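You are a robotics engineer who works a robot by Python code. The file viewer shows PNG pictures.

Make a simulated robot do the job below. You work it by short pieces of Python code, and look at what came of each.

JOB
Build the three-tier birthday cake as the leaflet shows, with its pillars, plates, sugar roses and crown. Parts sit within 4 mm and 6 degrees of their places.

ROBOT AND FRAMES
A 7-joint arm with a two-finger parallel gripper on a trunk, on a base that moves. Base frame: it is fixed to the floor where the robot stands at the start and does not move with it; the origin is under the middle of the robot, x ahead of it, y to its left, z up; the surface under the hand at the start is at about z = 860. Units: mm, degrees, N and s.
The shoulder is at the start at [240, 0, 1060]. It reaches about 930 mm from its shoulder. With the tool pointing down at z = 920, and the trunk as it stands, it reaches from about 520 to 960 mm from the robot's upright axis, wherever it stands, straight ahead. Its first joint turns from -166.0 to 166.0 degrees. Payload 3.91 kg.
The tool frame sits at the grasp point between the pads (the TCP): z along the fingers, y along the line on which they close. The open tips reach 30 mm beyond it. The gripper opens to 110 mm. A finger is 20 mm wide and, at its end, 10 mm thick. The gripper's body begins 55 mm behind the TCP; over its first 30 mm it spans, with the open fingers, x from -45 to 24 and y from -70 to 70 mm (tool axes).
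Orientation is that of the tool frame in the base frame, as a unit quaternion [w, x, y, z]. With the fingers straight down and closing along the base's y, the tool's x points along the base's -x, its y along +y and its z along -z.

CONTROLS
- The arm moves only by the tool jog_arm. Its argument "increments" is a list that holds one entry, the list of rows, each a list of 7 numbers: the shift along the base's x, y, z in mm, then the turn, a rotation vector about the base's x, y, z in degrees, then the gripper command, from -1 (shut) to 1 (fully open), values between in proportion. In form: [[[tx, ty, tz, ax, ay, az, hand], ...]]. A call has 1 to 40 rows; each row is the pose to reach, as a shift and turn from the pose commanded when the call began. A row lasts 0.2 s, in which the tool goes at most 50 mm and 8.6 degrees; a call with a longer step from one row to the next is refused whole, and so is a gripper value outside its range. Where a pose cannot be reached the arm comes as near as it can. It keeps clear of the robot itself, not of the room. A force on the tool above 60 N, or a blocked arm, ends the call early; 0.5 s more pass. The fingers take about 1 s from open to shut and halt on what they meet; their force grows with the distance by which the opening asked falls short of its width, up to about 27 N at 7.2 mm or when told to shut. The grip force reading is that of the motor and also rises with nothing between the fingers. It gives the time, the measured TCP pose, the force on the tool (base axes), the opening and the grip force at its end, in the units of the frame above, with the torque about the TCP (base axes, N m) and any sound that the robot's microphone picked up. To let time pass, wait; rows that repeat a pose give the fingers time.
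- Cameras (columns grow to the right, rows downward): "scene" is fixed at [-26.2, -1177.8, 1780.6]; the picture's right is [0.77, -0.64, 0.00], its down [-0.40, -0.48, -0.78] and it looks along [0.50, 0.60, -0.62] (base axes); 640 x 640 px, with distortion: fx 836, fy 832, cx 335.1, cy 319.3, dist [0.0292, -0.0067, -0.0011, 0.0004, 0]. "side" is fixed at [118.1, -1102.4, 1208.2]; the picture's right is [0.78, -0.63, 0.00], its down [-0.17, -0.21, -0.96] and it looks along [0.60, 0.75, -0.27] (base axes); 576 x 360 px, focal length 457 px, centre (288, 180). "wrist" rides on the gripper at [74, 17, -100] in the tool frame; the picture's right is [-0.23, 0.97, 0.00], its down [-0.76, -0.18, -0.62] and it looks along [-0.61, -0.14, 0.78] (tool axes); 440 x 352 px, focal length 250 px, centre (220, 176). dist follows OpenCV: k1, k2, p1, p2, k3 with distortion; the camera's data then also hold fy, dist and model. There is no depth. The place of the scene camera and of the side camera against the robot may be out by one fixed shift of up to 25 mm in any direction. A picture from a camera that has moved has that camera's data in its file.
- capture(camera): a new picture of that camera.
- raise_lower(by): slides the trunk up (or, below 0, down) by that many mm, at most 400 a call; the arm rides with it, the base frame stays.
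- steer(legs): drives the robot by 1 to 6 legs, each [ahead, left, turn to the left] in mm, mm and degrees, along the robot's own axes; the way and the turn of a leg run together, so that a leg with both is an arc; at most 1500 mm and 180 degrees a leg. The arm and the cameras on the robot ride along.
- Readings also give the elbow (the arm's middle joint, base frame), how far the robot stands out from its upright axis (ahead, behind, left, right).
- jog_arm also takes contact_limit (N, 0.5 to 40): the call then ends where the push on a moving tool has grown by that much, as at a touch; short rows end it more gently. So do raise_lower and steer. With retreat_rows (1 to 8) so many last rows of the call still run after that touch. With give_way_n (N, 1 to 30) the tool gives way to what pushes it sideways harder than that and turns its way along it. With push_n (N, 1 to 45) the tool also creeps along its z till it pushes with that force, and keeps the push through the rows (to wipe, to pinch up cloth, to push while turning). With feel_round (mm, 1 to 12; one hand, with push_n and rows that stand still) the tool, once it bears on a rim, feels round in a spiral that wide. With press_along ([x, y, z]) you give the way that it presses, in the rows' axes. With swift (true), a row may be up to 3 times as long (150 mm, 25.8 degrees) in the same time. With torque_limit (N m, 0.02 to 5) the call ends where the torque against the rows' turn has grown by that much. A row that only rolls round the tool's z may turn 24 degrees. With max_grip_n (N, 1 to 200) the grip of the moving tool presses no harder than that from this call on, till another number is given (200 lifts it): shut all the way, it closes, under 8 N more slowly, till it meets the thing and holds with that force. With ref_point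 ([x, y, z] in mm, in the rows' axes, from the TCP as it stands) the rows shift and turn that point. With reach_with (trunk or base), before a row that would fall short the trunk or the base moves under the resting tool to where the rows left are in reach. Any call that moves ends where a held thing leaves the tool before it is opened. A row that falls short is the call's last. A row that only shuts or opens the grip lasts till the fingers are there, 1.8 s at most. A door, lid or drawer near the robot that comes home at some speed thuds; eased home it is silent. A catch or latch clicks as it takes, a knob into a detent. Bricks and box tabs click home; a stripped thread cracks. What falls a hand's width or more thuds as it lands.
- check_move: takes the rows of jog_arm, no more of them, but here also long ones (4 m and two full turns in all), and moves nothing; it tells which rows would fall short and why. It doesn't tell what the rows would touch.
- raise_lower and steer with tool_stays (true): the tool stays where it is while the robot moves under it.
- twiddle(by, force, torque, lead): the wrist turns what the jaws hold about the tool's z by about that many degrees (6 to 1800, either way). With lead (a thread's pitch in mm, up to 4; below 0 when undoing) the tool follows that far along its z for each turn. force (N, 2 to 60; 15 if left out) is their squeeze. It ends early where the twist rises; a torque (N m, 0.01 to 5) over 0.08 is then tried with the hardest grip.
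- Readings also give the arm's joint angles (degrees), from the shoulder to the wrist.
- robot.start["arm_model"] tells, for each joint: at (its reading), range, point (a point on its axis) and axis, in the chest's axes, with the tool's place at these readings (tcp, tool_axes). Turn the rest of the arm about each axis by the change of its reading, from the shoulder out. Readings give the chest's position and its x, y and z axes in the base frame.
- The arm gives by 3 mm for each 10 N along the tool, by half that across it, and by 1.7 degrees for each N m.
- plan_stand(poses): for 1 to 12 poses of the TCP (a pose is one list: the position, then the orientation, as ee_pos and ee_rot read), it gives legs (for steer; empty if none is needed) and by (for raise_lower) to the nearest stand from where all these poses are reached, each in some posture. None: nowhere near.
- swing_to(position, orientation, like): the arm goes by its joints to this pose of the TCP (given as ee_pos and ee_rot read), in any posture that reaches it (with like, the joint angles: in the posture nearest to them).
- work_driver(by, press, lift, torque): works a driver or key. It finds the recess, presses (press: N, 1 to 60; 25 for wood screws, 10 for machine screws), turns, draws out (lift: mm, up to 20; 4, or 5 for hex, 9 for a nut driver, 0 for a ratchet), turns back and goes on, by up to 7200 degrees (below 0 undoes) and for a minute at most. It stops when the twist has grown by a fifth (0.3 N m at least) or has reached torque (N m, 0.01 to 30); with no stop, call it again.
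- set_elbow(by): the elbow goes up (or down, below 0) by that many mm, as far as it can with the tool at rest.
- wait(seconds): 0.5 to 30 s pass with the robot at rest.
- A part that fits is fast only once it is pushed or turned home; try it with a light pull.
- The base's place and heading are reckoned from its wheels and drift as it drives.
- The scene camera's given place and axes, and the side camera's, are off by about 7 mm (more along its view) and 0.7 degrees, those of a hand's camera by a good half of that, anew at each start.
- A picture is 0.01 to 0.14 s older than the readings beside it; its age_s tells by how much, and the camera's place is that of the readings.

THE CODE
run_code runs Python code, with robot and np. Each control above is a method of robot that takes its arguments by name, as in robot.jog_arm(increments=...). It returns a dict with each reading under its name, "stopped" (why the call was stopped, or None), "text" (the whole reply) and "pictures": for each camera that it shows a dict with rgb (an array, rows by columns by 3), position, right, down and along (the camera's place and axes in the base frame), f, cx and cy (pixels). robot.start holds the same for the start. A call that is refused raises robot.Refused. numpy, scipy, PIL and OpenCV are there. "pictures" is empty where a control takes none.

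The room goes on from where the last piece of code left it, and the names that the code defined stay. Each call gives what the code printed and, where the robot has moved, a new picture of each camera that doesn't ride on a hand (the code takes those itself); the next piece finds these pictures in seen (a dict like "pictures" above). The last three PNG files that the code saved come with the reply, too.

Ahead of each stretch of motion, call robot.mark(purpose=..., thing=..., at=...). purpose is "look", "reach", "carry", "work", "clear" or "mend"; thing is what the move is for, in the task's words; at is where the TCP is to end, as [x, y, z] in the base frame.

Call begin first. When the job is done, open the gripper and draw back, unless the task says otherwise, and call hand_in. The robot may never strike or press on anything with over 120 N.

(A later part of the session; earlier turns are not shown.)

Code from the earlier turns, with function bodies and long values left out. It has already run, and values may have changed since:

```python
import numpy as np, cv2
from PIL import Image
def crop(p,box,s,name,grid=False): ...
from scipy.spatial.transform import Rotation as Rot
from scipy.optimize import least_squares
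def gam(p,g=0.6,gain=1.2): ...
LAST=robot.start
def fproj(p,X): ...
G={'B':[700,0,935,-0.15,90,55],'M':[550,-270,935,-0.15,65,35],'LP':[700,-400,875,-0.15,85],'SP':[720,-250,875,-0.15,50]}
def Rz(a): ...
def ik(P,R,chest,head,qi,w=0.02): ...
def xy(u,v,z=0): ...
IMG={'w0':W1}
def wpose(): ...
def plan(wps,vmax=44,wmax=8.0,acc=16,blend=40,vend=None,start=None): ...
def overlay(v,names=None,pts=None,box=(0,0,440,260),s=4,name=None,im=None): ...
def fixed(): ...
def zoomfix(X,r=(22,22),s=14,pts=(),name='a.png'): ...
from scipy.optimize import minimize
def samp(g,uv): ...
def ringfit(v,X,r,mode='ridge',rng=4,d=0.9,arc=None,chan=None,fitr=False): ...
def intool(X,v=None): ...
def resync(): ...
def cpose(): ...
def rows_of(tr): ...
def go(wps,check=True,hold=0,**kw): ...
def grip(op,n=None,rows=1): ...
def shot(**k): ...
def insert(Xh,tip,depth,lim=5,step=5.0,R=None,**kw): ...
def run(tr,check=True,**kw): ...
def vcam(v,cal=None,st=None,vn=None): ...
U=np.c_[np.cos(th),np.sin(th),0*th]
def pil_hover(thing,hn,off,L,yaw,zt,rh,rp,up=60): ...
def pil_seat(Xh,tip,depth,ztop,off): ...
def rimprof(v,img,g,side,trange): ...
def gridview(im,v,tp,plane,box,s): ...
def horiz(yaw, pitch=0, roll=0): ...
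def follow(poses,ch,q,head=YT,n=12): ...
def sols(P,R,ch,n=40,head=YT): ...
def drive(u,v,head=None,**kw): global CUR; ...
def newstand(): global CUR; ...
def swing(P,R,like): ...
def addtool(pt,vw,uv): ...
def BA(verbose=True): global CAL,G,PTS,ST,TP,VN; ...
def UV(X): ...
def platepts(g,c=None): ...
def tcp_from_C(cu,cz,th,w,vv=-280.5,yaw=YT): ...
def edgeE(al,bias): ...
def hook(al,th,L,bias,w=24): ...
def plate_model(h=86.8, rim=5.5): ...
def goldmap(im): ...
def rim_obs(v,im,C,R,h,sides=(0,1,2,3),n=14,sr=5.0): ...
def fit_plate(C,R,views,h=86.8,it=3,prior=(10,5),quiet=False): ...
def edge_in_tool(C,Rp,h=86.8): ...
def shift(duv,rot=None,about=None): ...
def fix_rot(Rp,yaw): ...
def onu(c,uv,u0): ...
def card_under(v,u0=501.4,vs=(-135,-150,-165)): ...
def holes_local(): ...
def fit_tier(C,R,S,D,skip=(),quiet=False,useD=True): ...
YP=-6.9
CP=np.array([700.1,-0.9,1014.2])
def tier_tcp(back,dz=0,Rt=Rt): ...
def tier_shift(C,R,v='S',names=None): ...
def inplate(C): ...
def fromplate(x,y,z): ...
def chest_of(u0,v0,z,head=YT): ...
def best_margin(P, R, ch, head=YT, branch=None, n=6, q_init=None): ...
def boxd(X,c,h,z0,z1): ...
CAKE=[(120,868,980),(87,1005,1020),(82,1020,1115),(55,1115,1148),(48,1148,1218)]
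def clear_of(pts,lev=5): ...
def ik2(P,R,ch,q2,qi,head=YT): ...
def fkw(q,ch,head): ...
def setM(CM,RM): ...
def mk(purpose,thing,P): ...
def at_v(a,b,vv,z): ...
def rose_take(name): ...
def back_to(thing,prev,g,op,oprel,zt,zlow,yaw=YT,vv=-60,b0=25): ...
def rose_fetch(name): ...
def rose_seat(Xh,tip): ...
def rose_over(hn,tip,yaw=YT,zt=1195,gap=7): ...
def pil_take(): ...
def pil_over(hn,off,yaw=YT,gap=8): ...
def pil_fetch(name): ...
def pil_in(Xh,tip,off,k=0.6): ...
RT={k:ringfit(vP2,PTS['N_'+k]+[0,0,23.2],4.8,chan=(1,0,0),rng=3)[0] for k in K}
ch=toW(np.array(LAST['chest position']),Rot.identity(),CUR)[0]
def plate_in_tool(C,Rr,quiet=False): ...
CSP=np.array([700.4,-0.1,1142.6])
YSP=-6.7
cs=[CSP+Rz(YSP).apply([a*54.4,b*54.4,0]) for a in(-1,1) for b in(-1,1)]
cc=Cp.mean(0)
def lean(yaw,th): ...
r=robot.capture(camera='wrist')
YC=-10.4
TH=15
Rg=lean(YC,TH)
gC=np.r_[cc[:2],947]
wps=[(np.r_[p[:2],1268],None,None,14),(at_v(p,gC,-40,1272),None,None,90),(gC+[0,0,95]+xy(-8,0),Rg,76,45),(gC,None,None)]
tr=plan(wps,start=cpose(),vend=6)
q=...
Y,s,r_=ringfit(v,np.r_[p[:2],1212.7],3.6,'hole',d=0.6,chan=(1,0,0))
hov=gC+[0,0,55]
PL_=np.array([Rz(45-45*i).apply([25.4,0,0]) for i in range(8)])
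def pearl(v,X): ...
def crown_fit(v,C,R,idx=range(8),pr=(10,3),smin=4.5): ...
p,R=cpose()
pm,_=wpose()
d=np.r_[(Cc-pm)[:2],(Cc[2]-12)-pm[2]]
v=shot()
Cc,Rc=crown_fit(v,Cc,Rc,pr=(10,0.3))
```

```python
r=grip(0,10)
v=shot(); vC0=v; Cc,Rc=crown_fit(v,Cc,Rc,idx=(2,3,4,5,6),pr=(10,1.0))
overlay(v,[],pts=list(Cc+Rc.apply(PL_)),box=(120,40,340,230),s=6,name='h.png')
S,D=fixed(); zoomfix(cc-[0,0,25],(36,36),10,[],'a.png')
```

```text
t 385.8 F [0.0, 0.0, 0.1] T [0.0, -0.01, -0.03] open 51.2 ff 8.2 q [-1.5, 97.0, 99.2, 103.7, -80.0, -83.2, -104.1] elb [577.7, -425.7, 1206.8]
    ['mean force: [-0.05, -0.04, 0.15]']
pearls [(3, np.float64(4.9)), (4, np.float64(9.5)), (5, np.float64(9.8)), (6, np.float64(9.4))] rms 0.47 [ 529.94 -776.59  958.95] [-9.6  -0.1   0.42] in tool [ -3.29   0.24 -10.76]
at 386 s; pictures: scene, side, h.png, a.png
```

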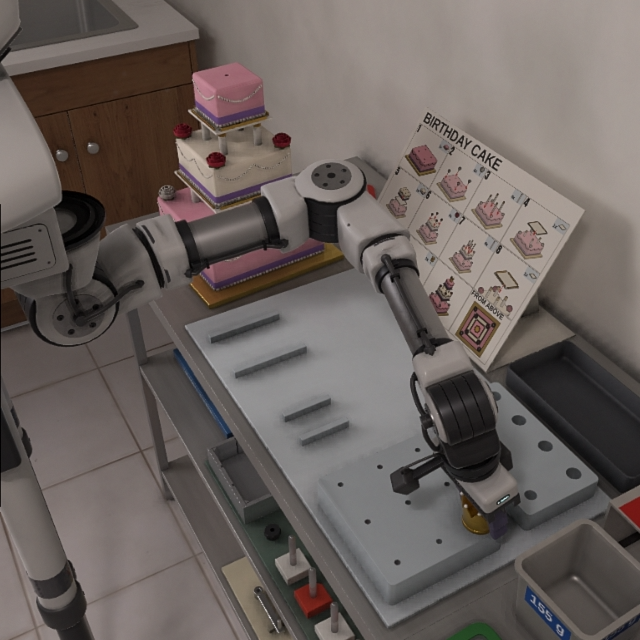

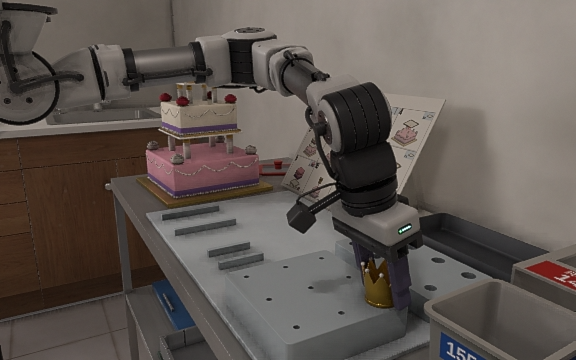

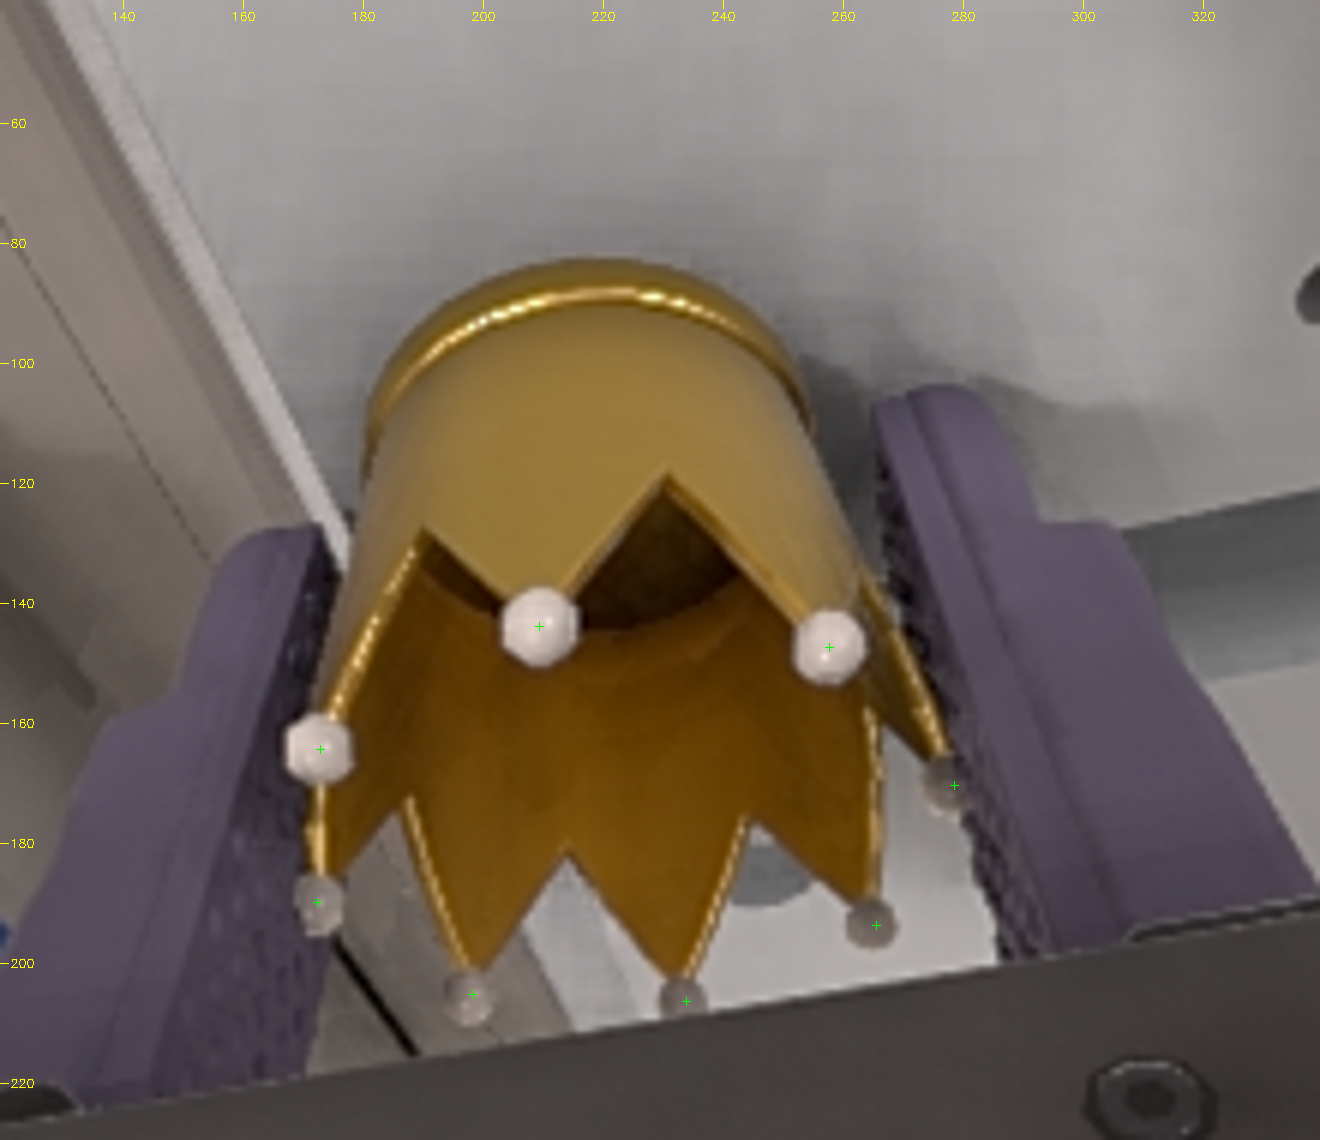

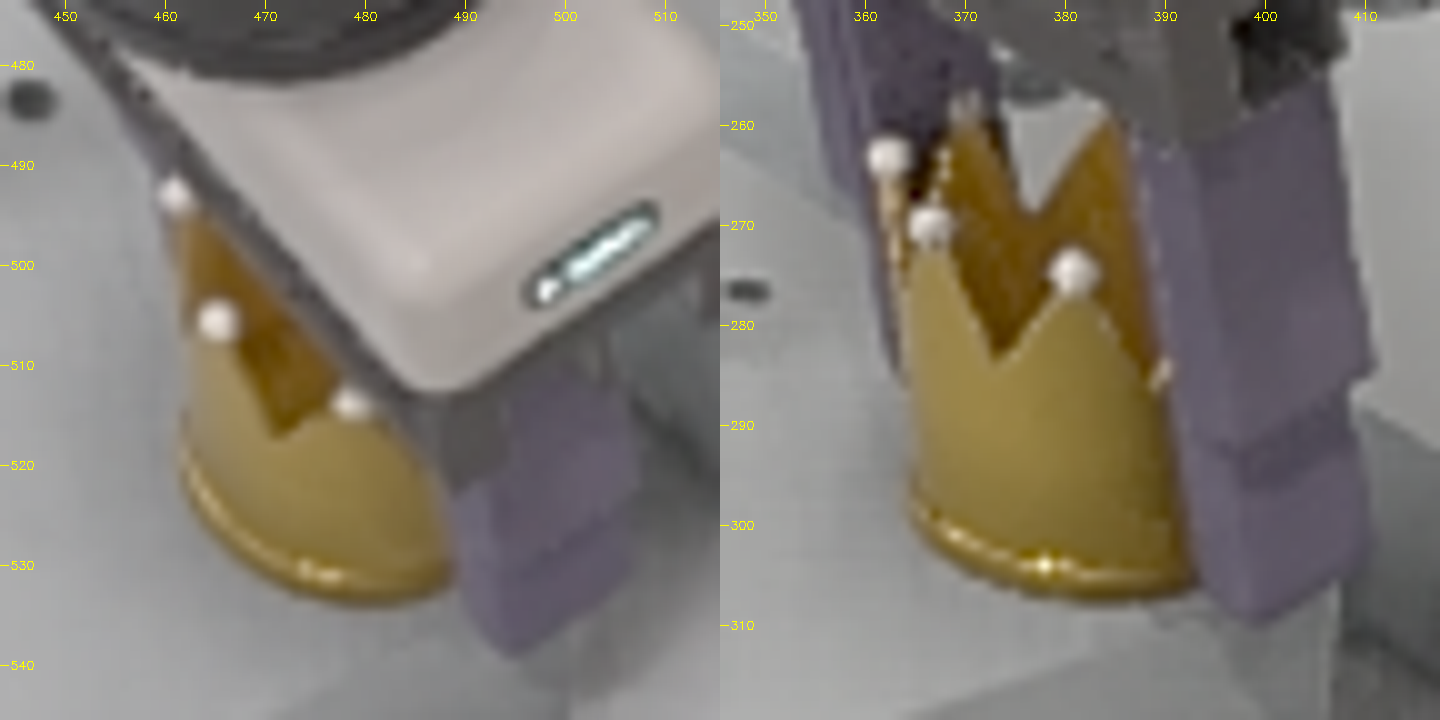

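```python
p1,R1w=wpose(); Cin=intool(Cc); CRin=R1w.inv()*Rz(-10.3); zg=p1[2]
mk('carry','crown',np.array([700.3,-0.1,1212.7+zg-912.3]))
p,R=cpose()
go([(p+[0,0,62],None,None)],vmax=20,acc=8,vend=10)
v=shot(); S,D=fixed(); p1,R1w=wpose()
Cc,Rc=crown_fit(v,p1+R1w.apply(Cin),R1w*CRin,idx=(2,3,4,5,6),pr=(10,2.0))
ax=[p1+R1w.apply(Cin)+(R1w*CRin).apply([0,0,-z]) for z in (46.8,66.8,76.8,86.8)]
zoomfix(ax[1],(30,36),10,ax,'a.png')
overlay(v,[],pts=list(Cc+Rc.apply(PL_))+ax,box=(120,20,340,230),s=5,name='h.png')
```

```text
t 387.3 F [-0.3, 0.1, 0.3] T [0.01, 0.0, 0.0] open 51.2 ff 8.5 q [-2.2, 101.6, 93.5, 103.3, -85.8, -87.2, -102.0] elb [576.6, -417.0, 1234.4]
   rows 5 world [ 530.5 -778.4 1009.5] err [ 0.8 -1.8 -0.2] [-0.03  0.09 -0.13]
pearls [(2, np.float64(4.5)), (4, np.float64(9.6)), (5, np.float64(9.9)), (6, np.float64(9.3))] rms 0.65 [ 530.77 -777.98 1021.17] [-8.96 -0.55  1.03] in tool [ -3.15   0.49 -11.24]
at 387 s; pictures: scene, side, a.png, h.png
```

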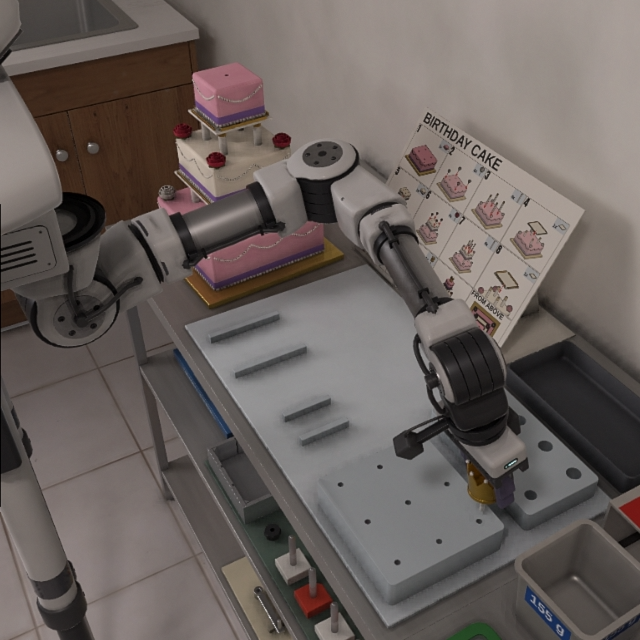

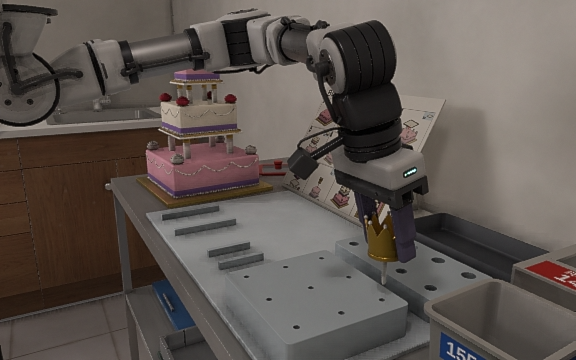

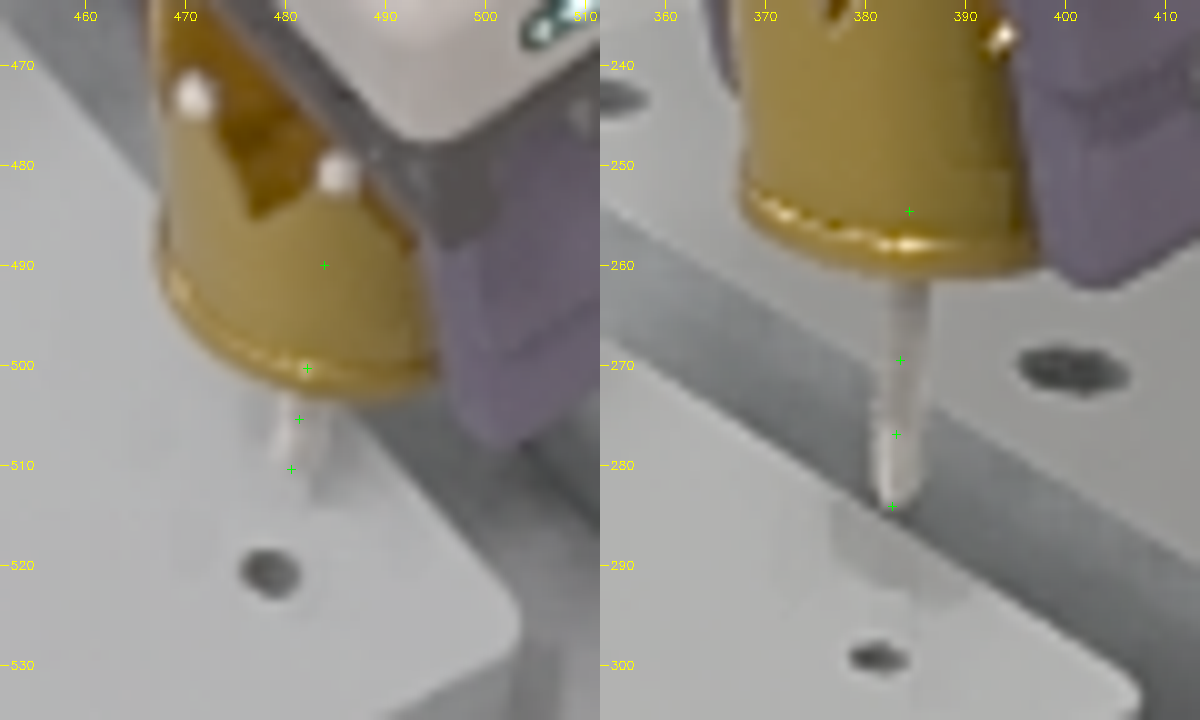

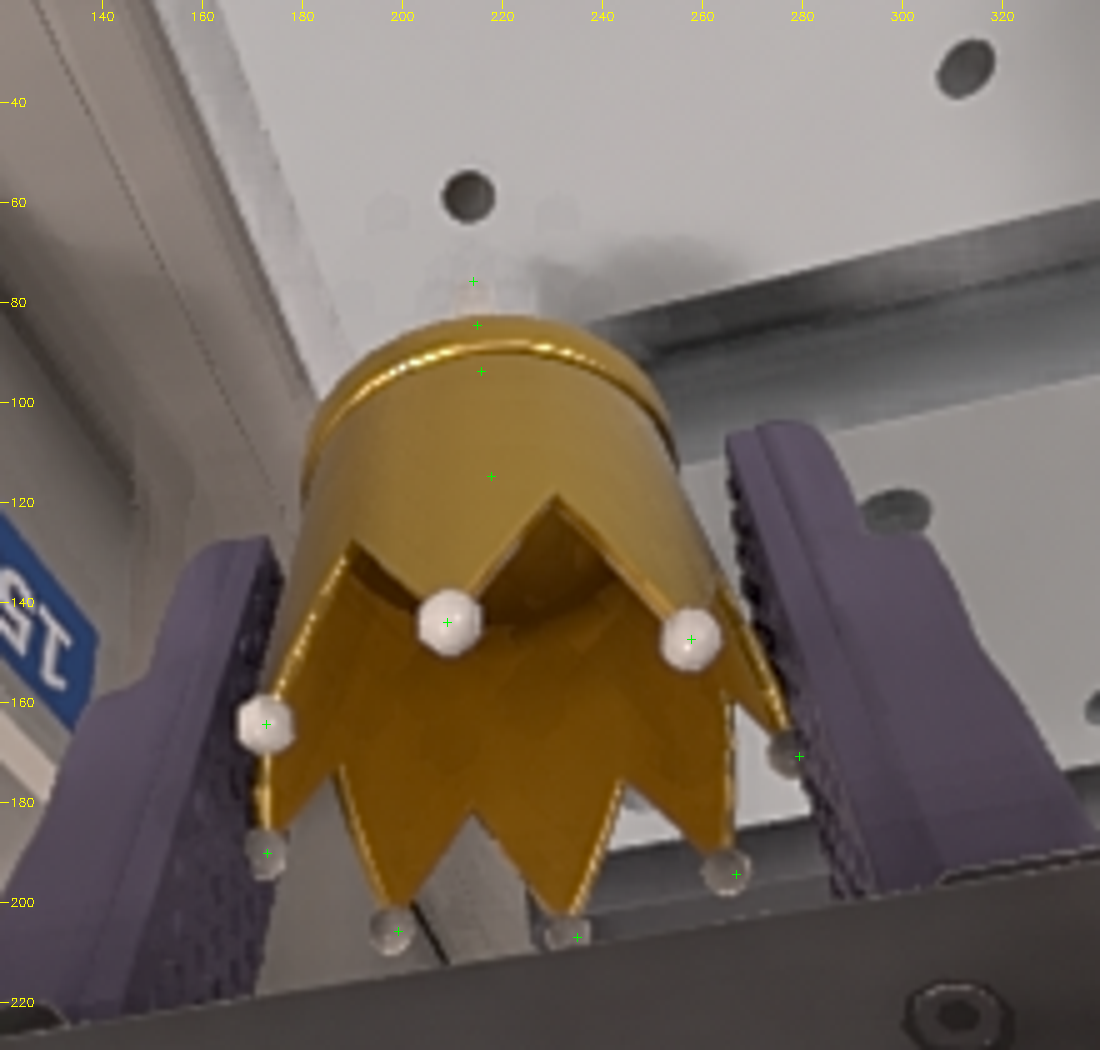

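```python
tipC=Cin+CRin.apply([0,0,-86.8]); tipC[1]=0.15; print(tipC)
HT=np.array([700.5,-0.15,1212.7]); Rk=lean(YSP-0.1,TH)
tgt=HT-Rk.apply(tipC); print(tgt)
p,R=cpose()
tr=plan([(at_v(p,tgt,-30,1314),Rk,None,70),([tgt[0],tgt[1],1314],None,None,8),(tgt+[0,0,7+10],None,None)],start=cpose(),vend=8,vmax=42,acc=12)
P,Q,h=tr[-1]; tr+=[(P-[0,0,z],Q,h) for z in (5,8.5,10)]
q=np.array(LAST['joint angles'],float); mm=[]
for P,Q,h in tr:
    q,e,pts=ik(P,Q,ch,-11,q,w=0.05); mm.append((e,clear_of(pts,5),boxd((P+Q.apply(tipC))[None],CP,*CAKE[4])[0]))
print(len(tr),np.round(mm,0).T)
run(tr)
v=shot(); S,D=fixed(); p1,R1w=wpose()
a=YSP+180-8
Xh,s,r_=ringfit(v,HT,3.6,'hole',d=0.6,chan=(1,0,0),arc=(a-110,a+110)); print('hole',Xh-HT,s,'tip',p1+R1w.apply(tipC)-Xh)
Cc,Rc=crown_fit(v,p1+R1w.apply(Cin),R1w*CRin,idx=(4,5,6),pr=(10,0.5))
overlay(v,[],pts=list(Xh+3.6*U[::3])+[p1+R1w.apply(tipC)],box=(160,30,280,170),s=8,name='h.png')
zoomfix(HT+[0,0,20],(20,24),14,[Xh,p1+R1w.apply(tipC)],'a.png')
```

```text
[19.30616563  0.15       73.04536419]
[ 700.2268413    -0.26849045 1288.25320711]
27 [[  0.   0.   0.   0.   0.   0.   0.   0.   0.   0.   0.   0.   0.   0.   0.   0.   0.   0.   0.   0.   0.   0.   0.   0.   0.   0.   0.]
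 [358. 345. 324. 295. 259. 226. 198. 178. 167. 168. 177. 191. 202. 209. 214. 218. 222. 228. 232. 232. 231. 230. 228. 225. 222. 220. 219.]
 [765. 745. 713. 672. 631. 591. 550. 510. 469. 429. 390. 351. 312. 275. 237. 200. 162. 124.  86.  48.  21.  20.  18.  12.   7.   3.   2.]]
t 393.1 F [0.2, -0.1, -0.2] T [0.01, 0.01, 0.0] open 51.2 ff 8.2 q [-86.9, 107.1, 60.2, 71.6, -99.9, -107.9, 3.4] elb [346.4, -8.9, 1292.7]
   rows 27 world [ 700.9    0.1 1295.1] err [ 0.6  0.3 -0.2] [ 0.03  0.02 -0.27]
hole [ 1.1095459  -0.76265869  0.        ] 9.305150482915383 tip [-0.50954965  1.15449764  6.84678186]
pearls [(4, np.float64(9.4)), (5, np.float64(10.4)), (6, np.float64(10.0))] rms 0.14 [ 701.24    0.05 1306.35] [-6.94  0.13 -0.49] in tool [ -3.28   0.03 -10.77]
at 393 s; pictures: scene, side, h.png, a.png
```

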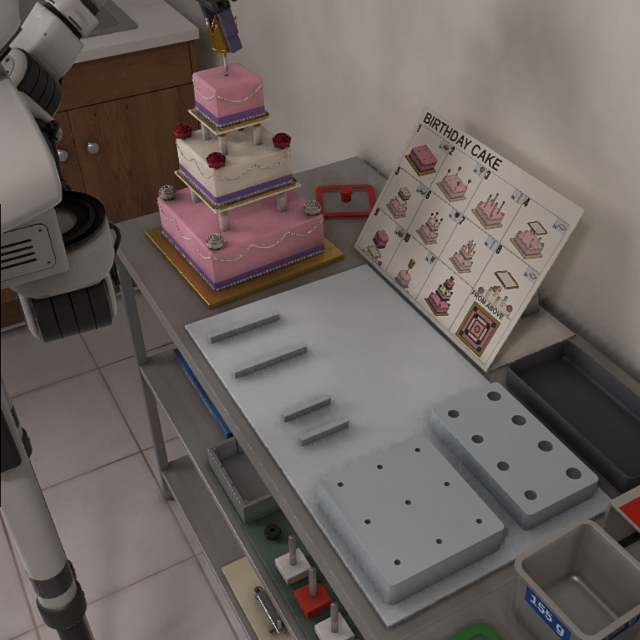

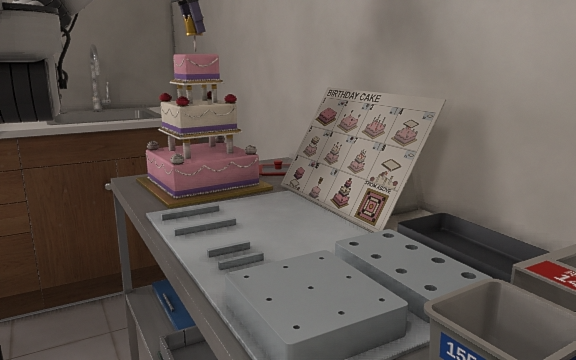

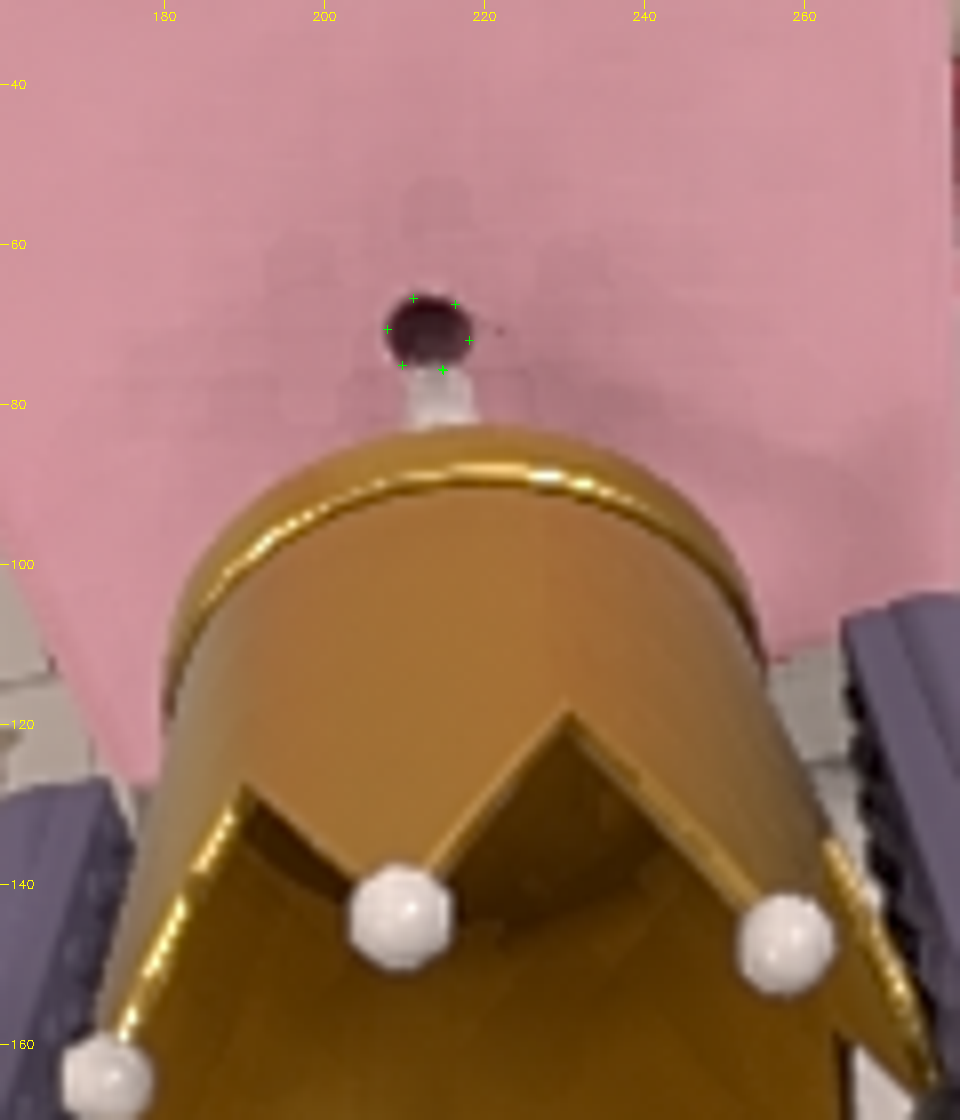

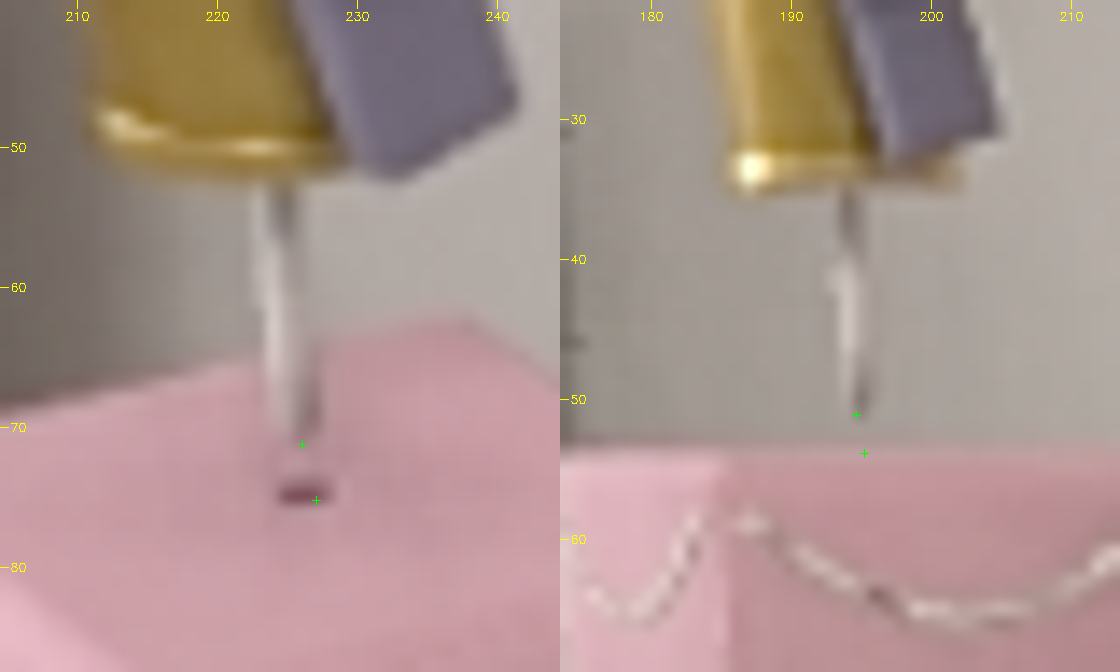

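```python
d=(Xh-(p1+R1w.apply(tipC)))*[1,1,0]
insert(Xh-0.35*d,tipC,40+3,lim=4)
p1,R1w=wpose(); print('tip depth',HT[2]-(p1+R1w.apply(tipC))[2])
v=shot(); S,D=fixed()
Cc,Rc=crown_fit(v,p1+R1w.apply(Cin),R1w*CRin,idx=(4,5,6),pr=(10,0.5))
overlay(v,[],pts=list(Cc+Rc.apply(PL_)),box=(60,0,400,240),s=4,name='h.png')
zoomfix(HT+[0,0,10],(30,26),11,[HT],'a.png')
```

```text
shift [ 0.33 -0.75 -6.85]
t 396.3 F [-0.2, 0.2, -0.4] T [0.01, -0.01, -0.03] open 51.2 ff 7.8 q [-90.3, 104.8, 64.5, 78.4, -101.2, -102.3, 1.6] elb [331.1, 5.7, 1274.8]
    ["stopped in row 12: the force on the tool changed by as much as was asked; the commanded pose now lies on the row's line, as far along as the tool got"]
   rows 12 world [ 701.2   -2.7 1248.3] err [ 0.4 -1.8  3. ] [ 0.02  0.01 -0.16]
tip depth 39.953218142853984
pearls [(4, np.float64(9.4)), (5, np.float64(10.5)), (6, np.float64(10.0))] rms 0.04 [ 701.48   -2.72 1259.69] [-6.95  0.11 -0.38] in tool [ -3.25   0.04 -10.92]
at 396 s; pictures: scene, side, h.png, a.png
```

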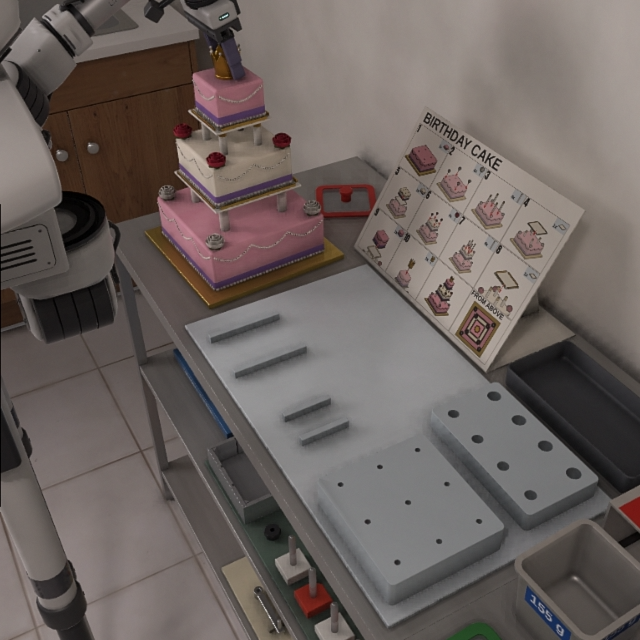

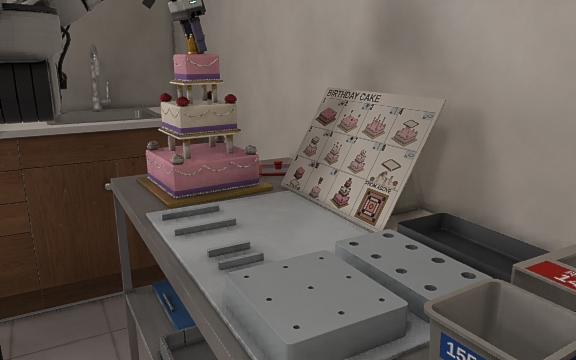

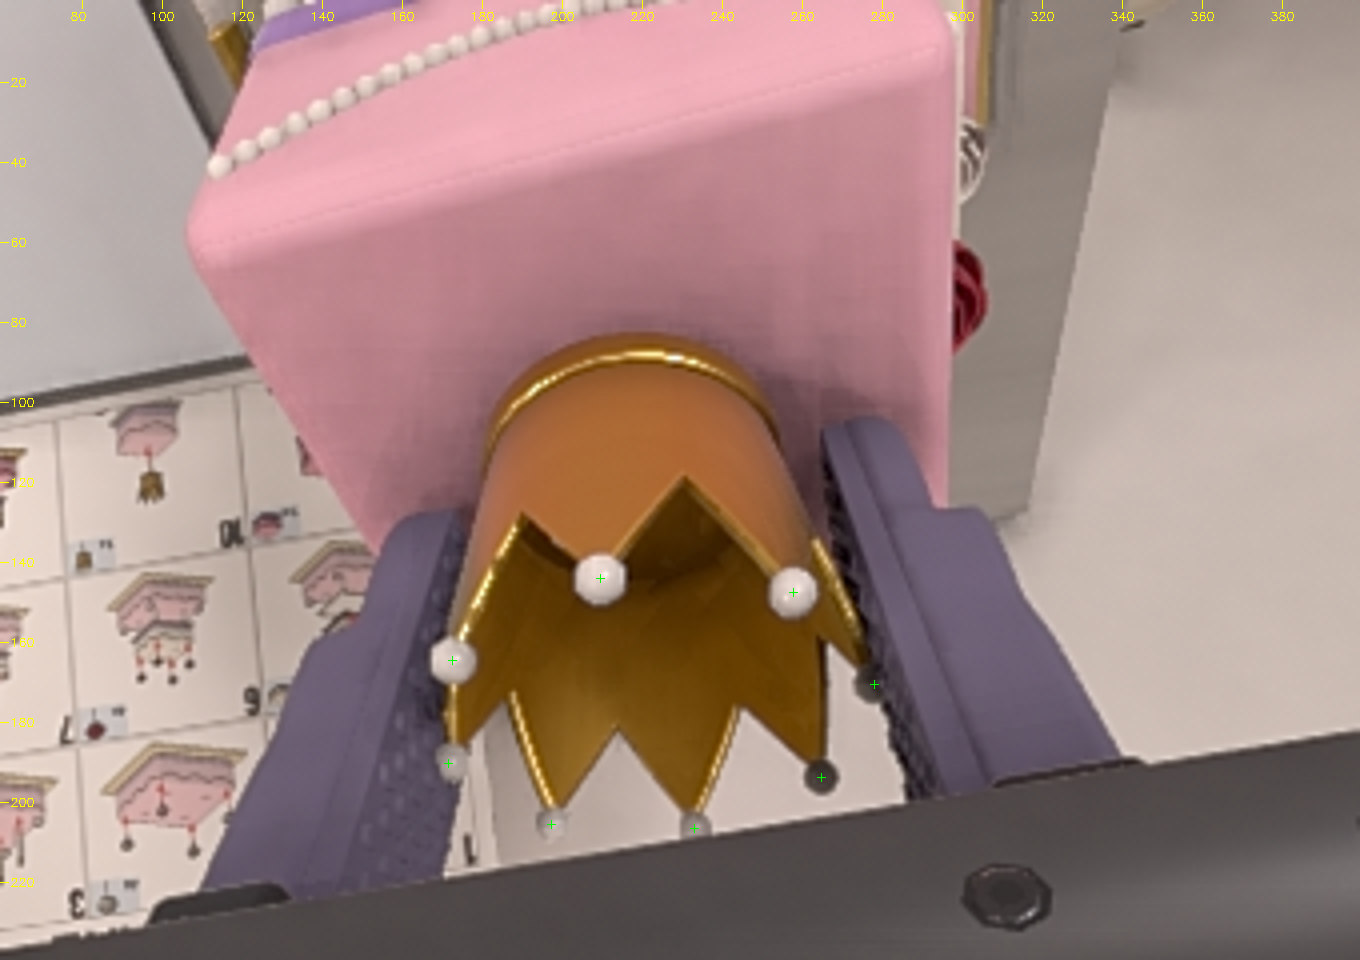

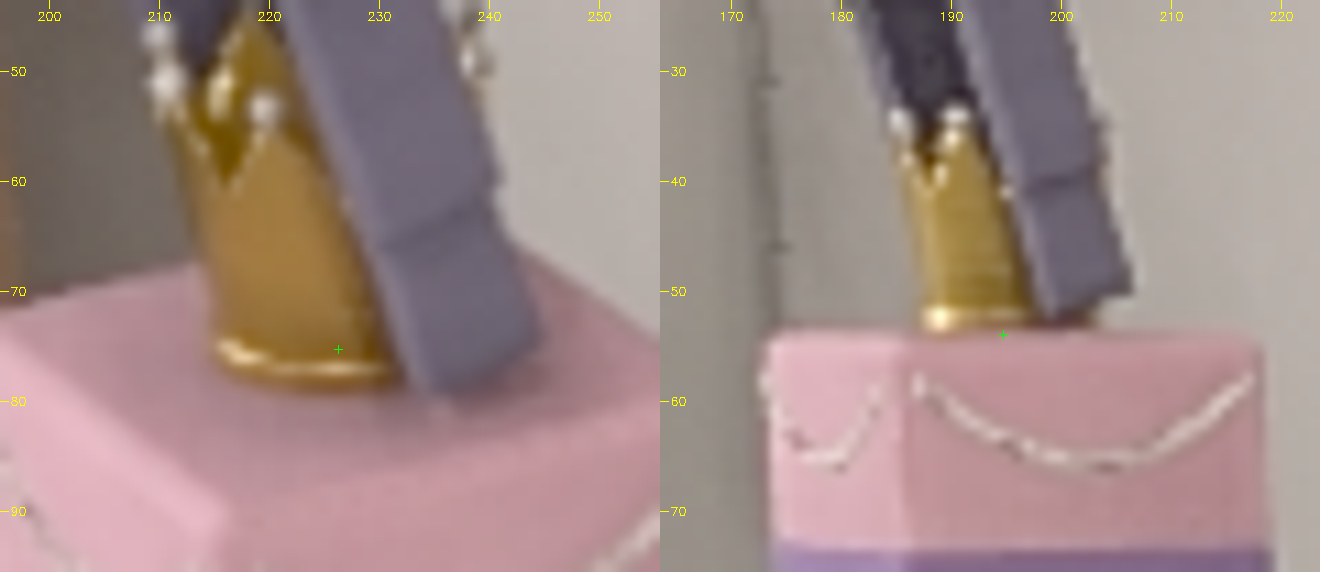

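```python
p,R=cpose(); a1=p+R.apply([0,0,-62]); end=a1+xy(-85,-25,22)
mk('clear','crown',end)
grip(82)
p,R=cpose()
go([(a1,None,None,14),(end,lean(YSP,22),100)],vend=8,vmax=32,acc=11)
print(LAST['text'])
v=shot(); S,D=fixed()
overlay(v,[],box=(0,0,440,260),s=4,name='h.png')
crop(gam(IMG['S'],0.8,1.15),(130,20,360,320),4,'a.png'); crop(gam(IMG['D'],0.8,1.15),(125,20,285,220),6,'b.png');
```

```text
t 397.1 F [0.1, 0.9, 0.4] T [0.0, -0.03, -0.02] open 82.3 ff 0.0 q [-90.3, 104.8, 64.5, 78.3, -101.2, -102.3, 1.6] elb [331.1, 5.7, 1274.8]
    ['mean force: [0.11, -0.12, -0.07]']
t 399.3 F [-0.3, 0.0, -0.1] T [0.02, -0.01, 0.0] open 99.4 ff 0.1 q [-105.4, 107.2, 51.8, 89.2, -110.4, -104.6, -1.2] elb [237.4, 11.6, 1297.0]
   rows 8 world [ 596.5  -10.5 1330.4] err [-0.3 -2.   0.2] [0.03 0.05 0.15]
clock: 399.3
ee_pos: [596.5, -6.9, 1330.4]
ee_rot: [0.19, 0.058, 0.98, -0.011]
wrist_force: [-0.3, 0.0, -0.1]
wrist_torque: [0.02, -0.01, 0.0]
opening: 99.4
finger_force: 0.1
joint angles: [-105.4, 107.2, 51.8, 89.2, -110.4, -104.6, -1.2]
elbow: [237.4, 11.6, 1297.0]
joints allow a turn about the tool's z of: [170.0, -40.0]
trunk travel left (down, up): [-684.0, -2.0]
robot x, y, heading: [-0.6, -278.1, -11.2]
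stands out: [558.0, 340.0, 453.0, 340.0]
chest position: [134.4, -308.6, 1168.9]
chest axes: [[0.9801, -0.1983, -0.0001], [0.1983, 0.9801, -0.0001], [0.0001, 0.0001, 1.0]]
at 399 s; pictures: scene, side, h.png, a.png, b.png
```

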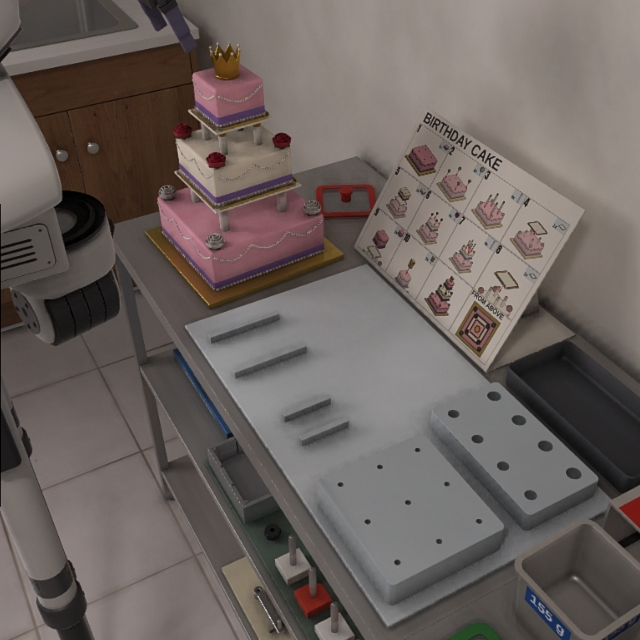

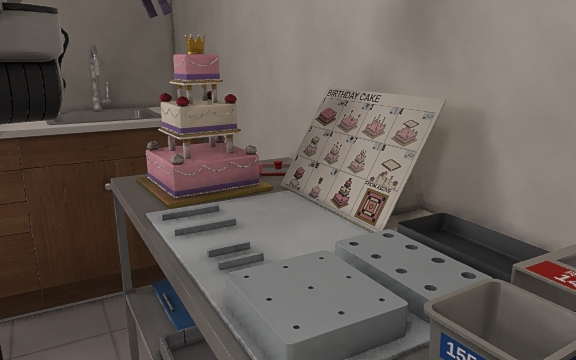

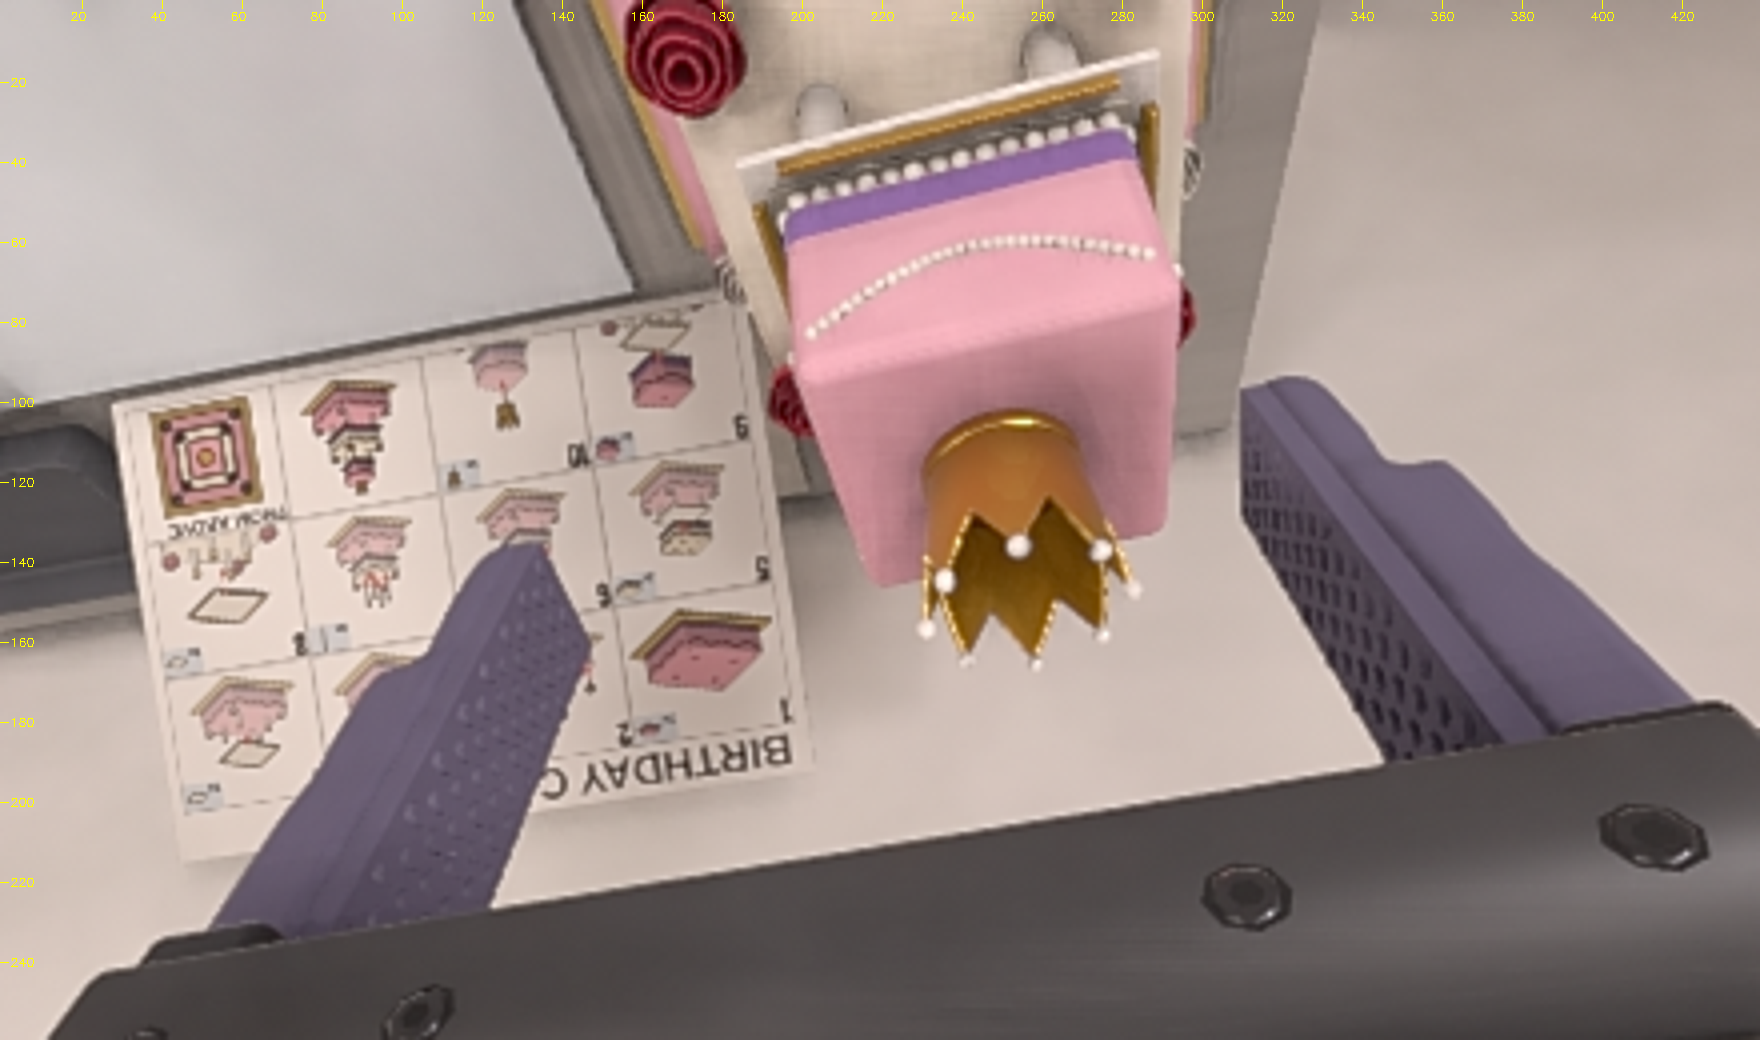

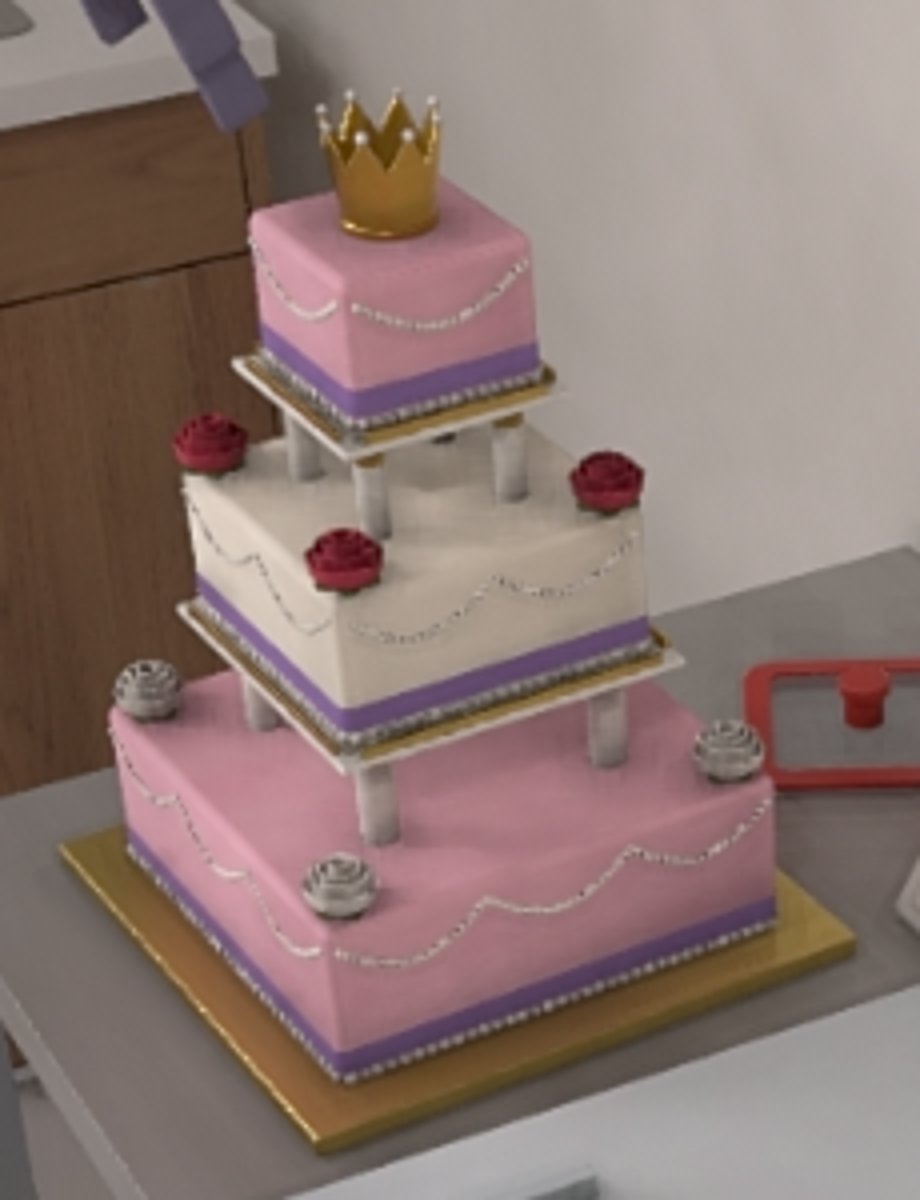

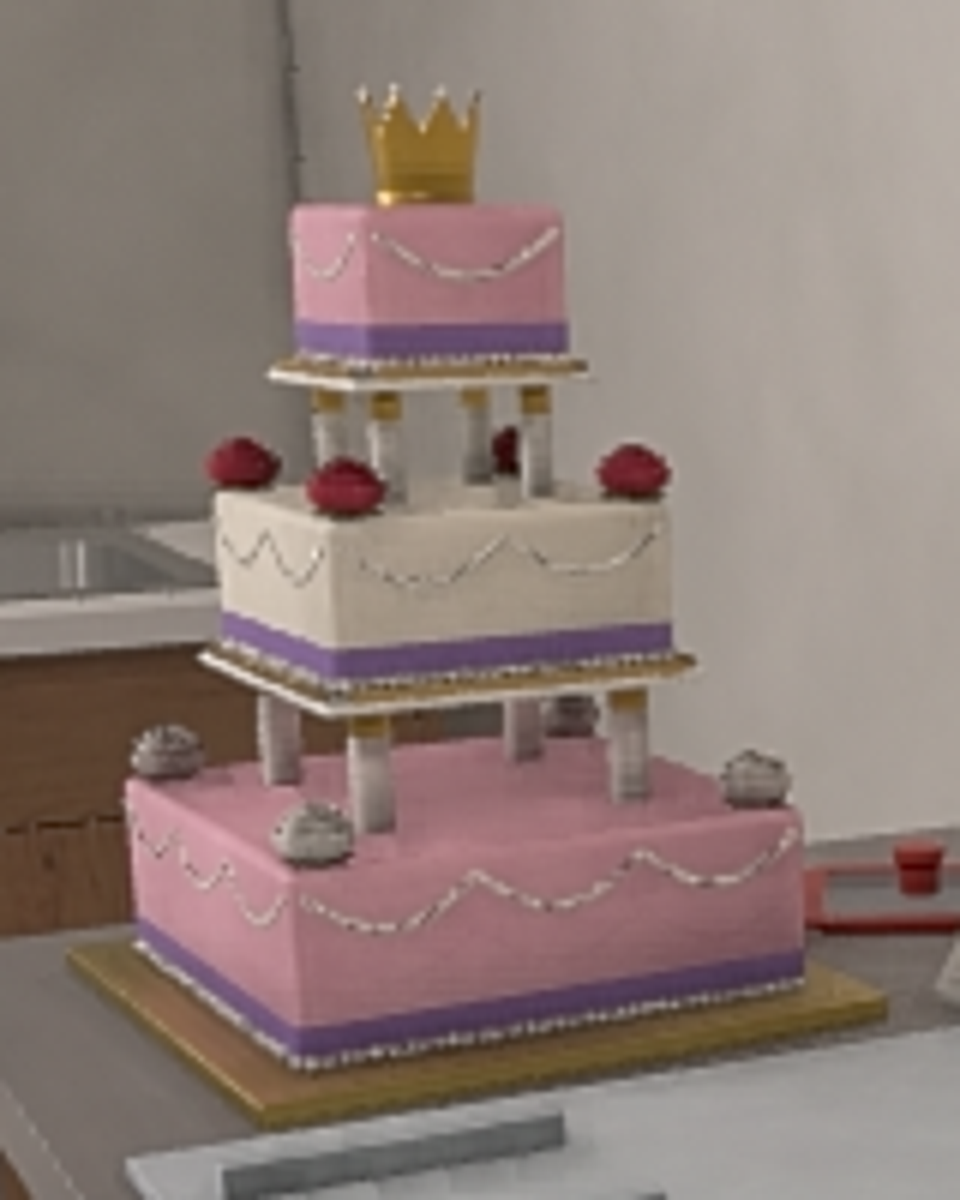

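```python
print('bottom tier',G['B'][:3].round(1),np.degrees(G['B'][3]).round(2))
Cc,Rc=crown_fit(v,np.array([700.5,-0.2,1259.5]),Rz(-6.8),pr=(10,2),smin=3.5)
print('small plate'); fit_plate(CSP,Rz(-6.7),[('S',S),('D',D),(v,IMG[v])],54.4,prior=(10,1))
print('large plate'); fit_plate(CP,Rz(YP),[('S',S),('D',D)],86.8,prior=(10,1))
Yr,sr,_=ringfit(v,RT['nr'],4.8,chan=(1,0,0),rng=3); print('red rose nr in this view',Yr-RT['nr'],sr)
B=G['B']; c0=np.r_[B[:2],0]; Q=Rz(np.degrees(B[3]))
mod=[c0+Q.apply([a*h,b*h,z]) for h,z in((101.05,956.5+23.2),(65.1,1090.5+23.2),(86.8,1014.2),(54.4,1142.4)) for a in(-1,1) for b in(-1,1)]+[c0+Q.apply(q+[0,0,1259.5]) for q in PL_]
overlay('S',[],pts=mod,box=(140,30,340,260),s=6,name='a.png')
s0=robot.start['pictures']['scene']['rgb'].astype(float); s1=IMG['S']['f32']
s0=s0*s1[400:,520:].mean()/s0[400:,520:].mean()
dif=cv2.GaussianBlur(np.abs(s0-s1).max(2).astype(np.float32),(0,0),1)
Image.fromarray(np.hstack([np.clip(s0,0,255),np.repeat(np.clip(dif*5,0,255)[...,None],3,2)]).astype(np.uint8)).save('b.png')
a=crop(gam(IMG['S'],0.9,1.25),(350,100,590,375),5,'c.png')
```

```text
bottom tier [700.2  -0.1 956.5] -6.71
pearls [(0, np.float64(5.6)), (1, np.float64(4.4)), (2, np.float64(4.1)), (3, np.float64(7.3)), (4, np.float64(12.0)), (5, np.float64(11.6)), (6, np.float64(11.0)), (7, np.float64(5.8))] rms 4.28 [ 702.61   -2.37 1258.27] [-5.83 -0.21  0.76] in tool [-69.97  20.17 105.96]
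small plate
n {'S': 19, 'D': 23, 'w108': 25} rms 0.98 C [ 699.5   -1.3 1141.5] uv [ 688.7  122.6 1141.5] ypr [-7.52  1.5  -2.5 ]
large plate
n {'S': 25, 'D': 23} rms 2.33 C [ 703.9   -0.7 1007.2] uv [ 692.9  123.9 1007.2] ypr [-6.93  1.1  -5.29]
red rose nr in this view [-0.24869614 -1.99718437  0.        ] 4.495867661225141
at 399 s; pictures: a.png, b.png, c.png
```

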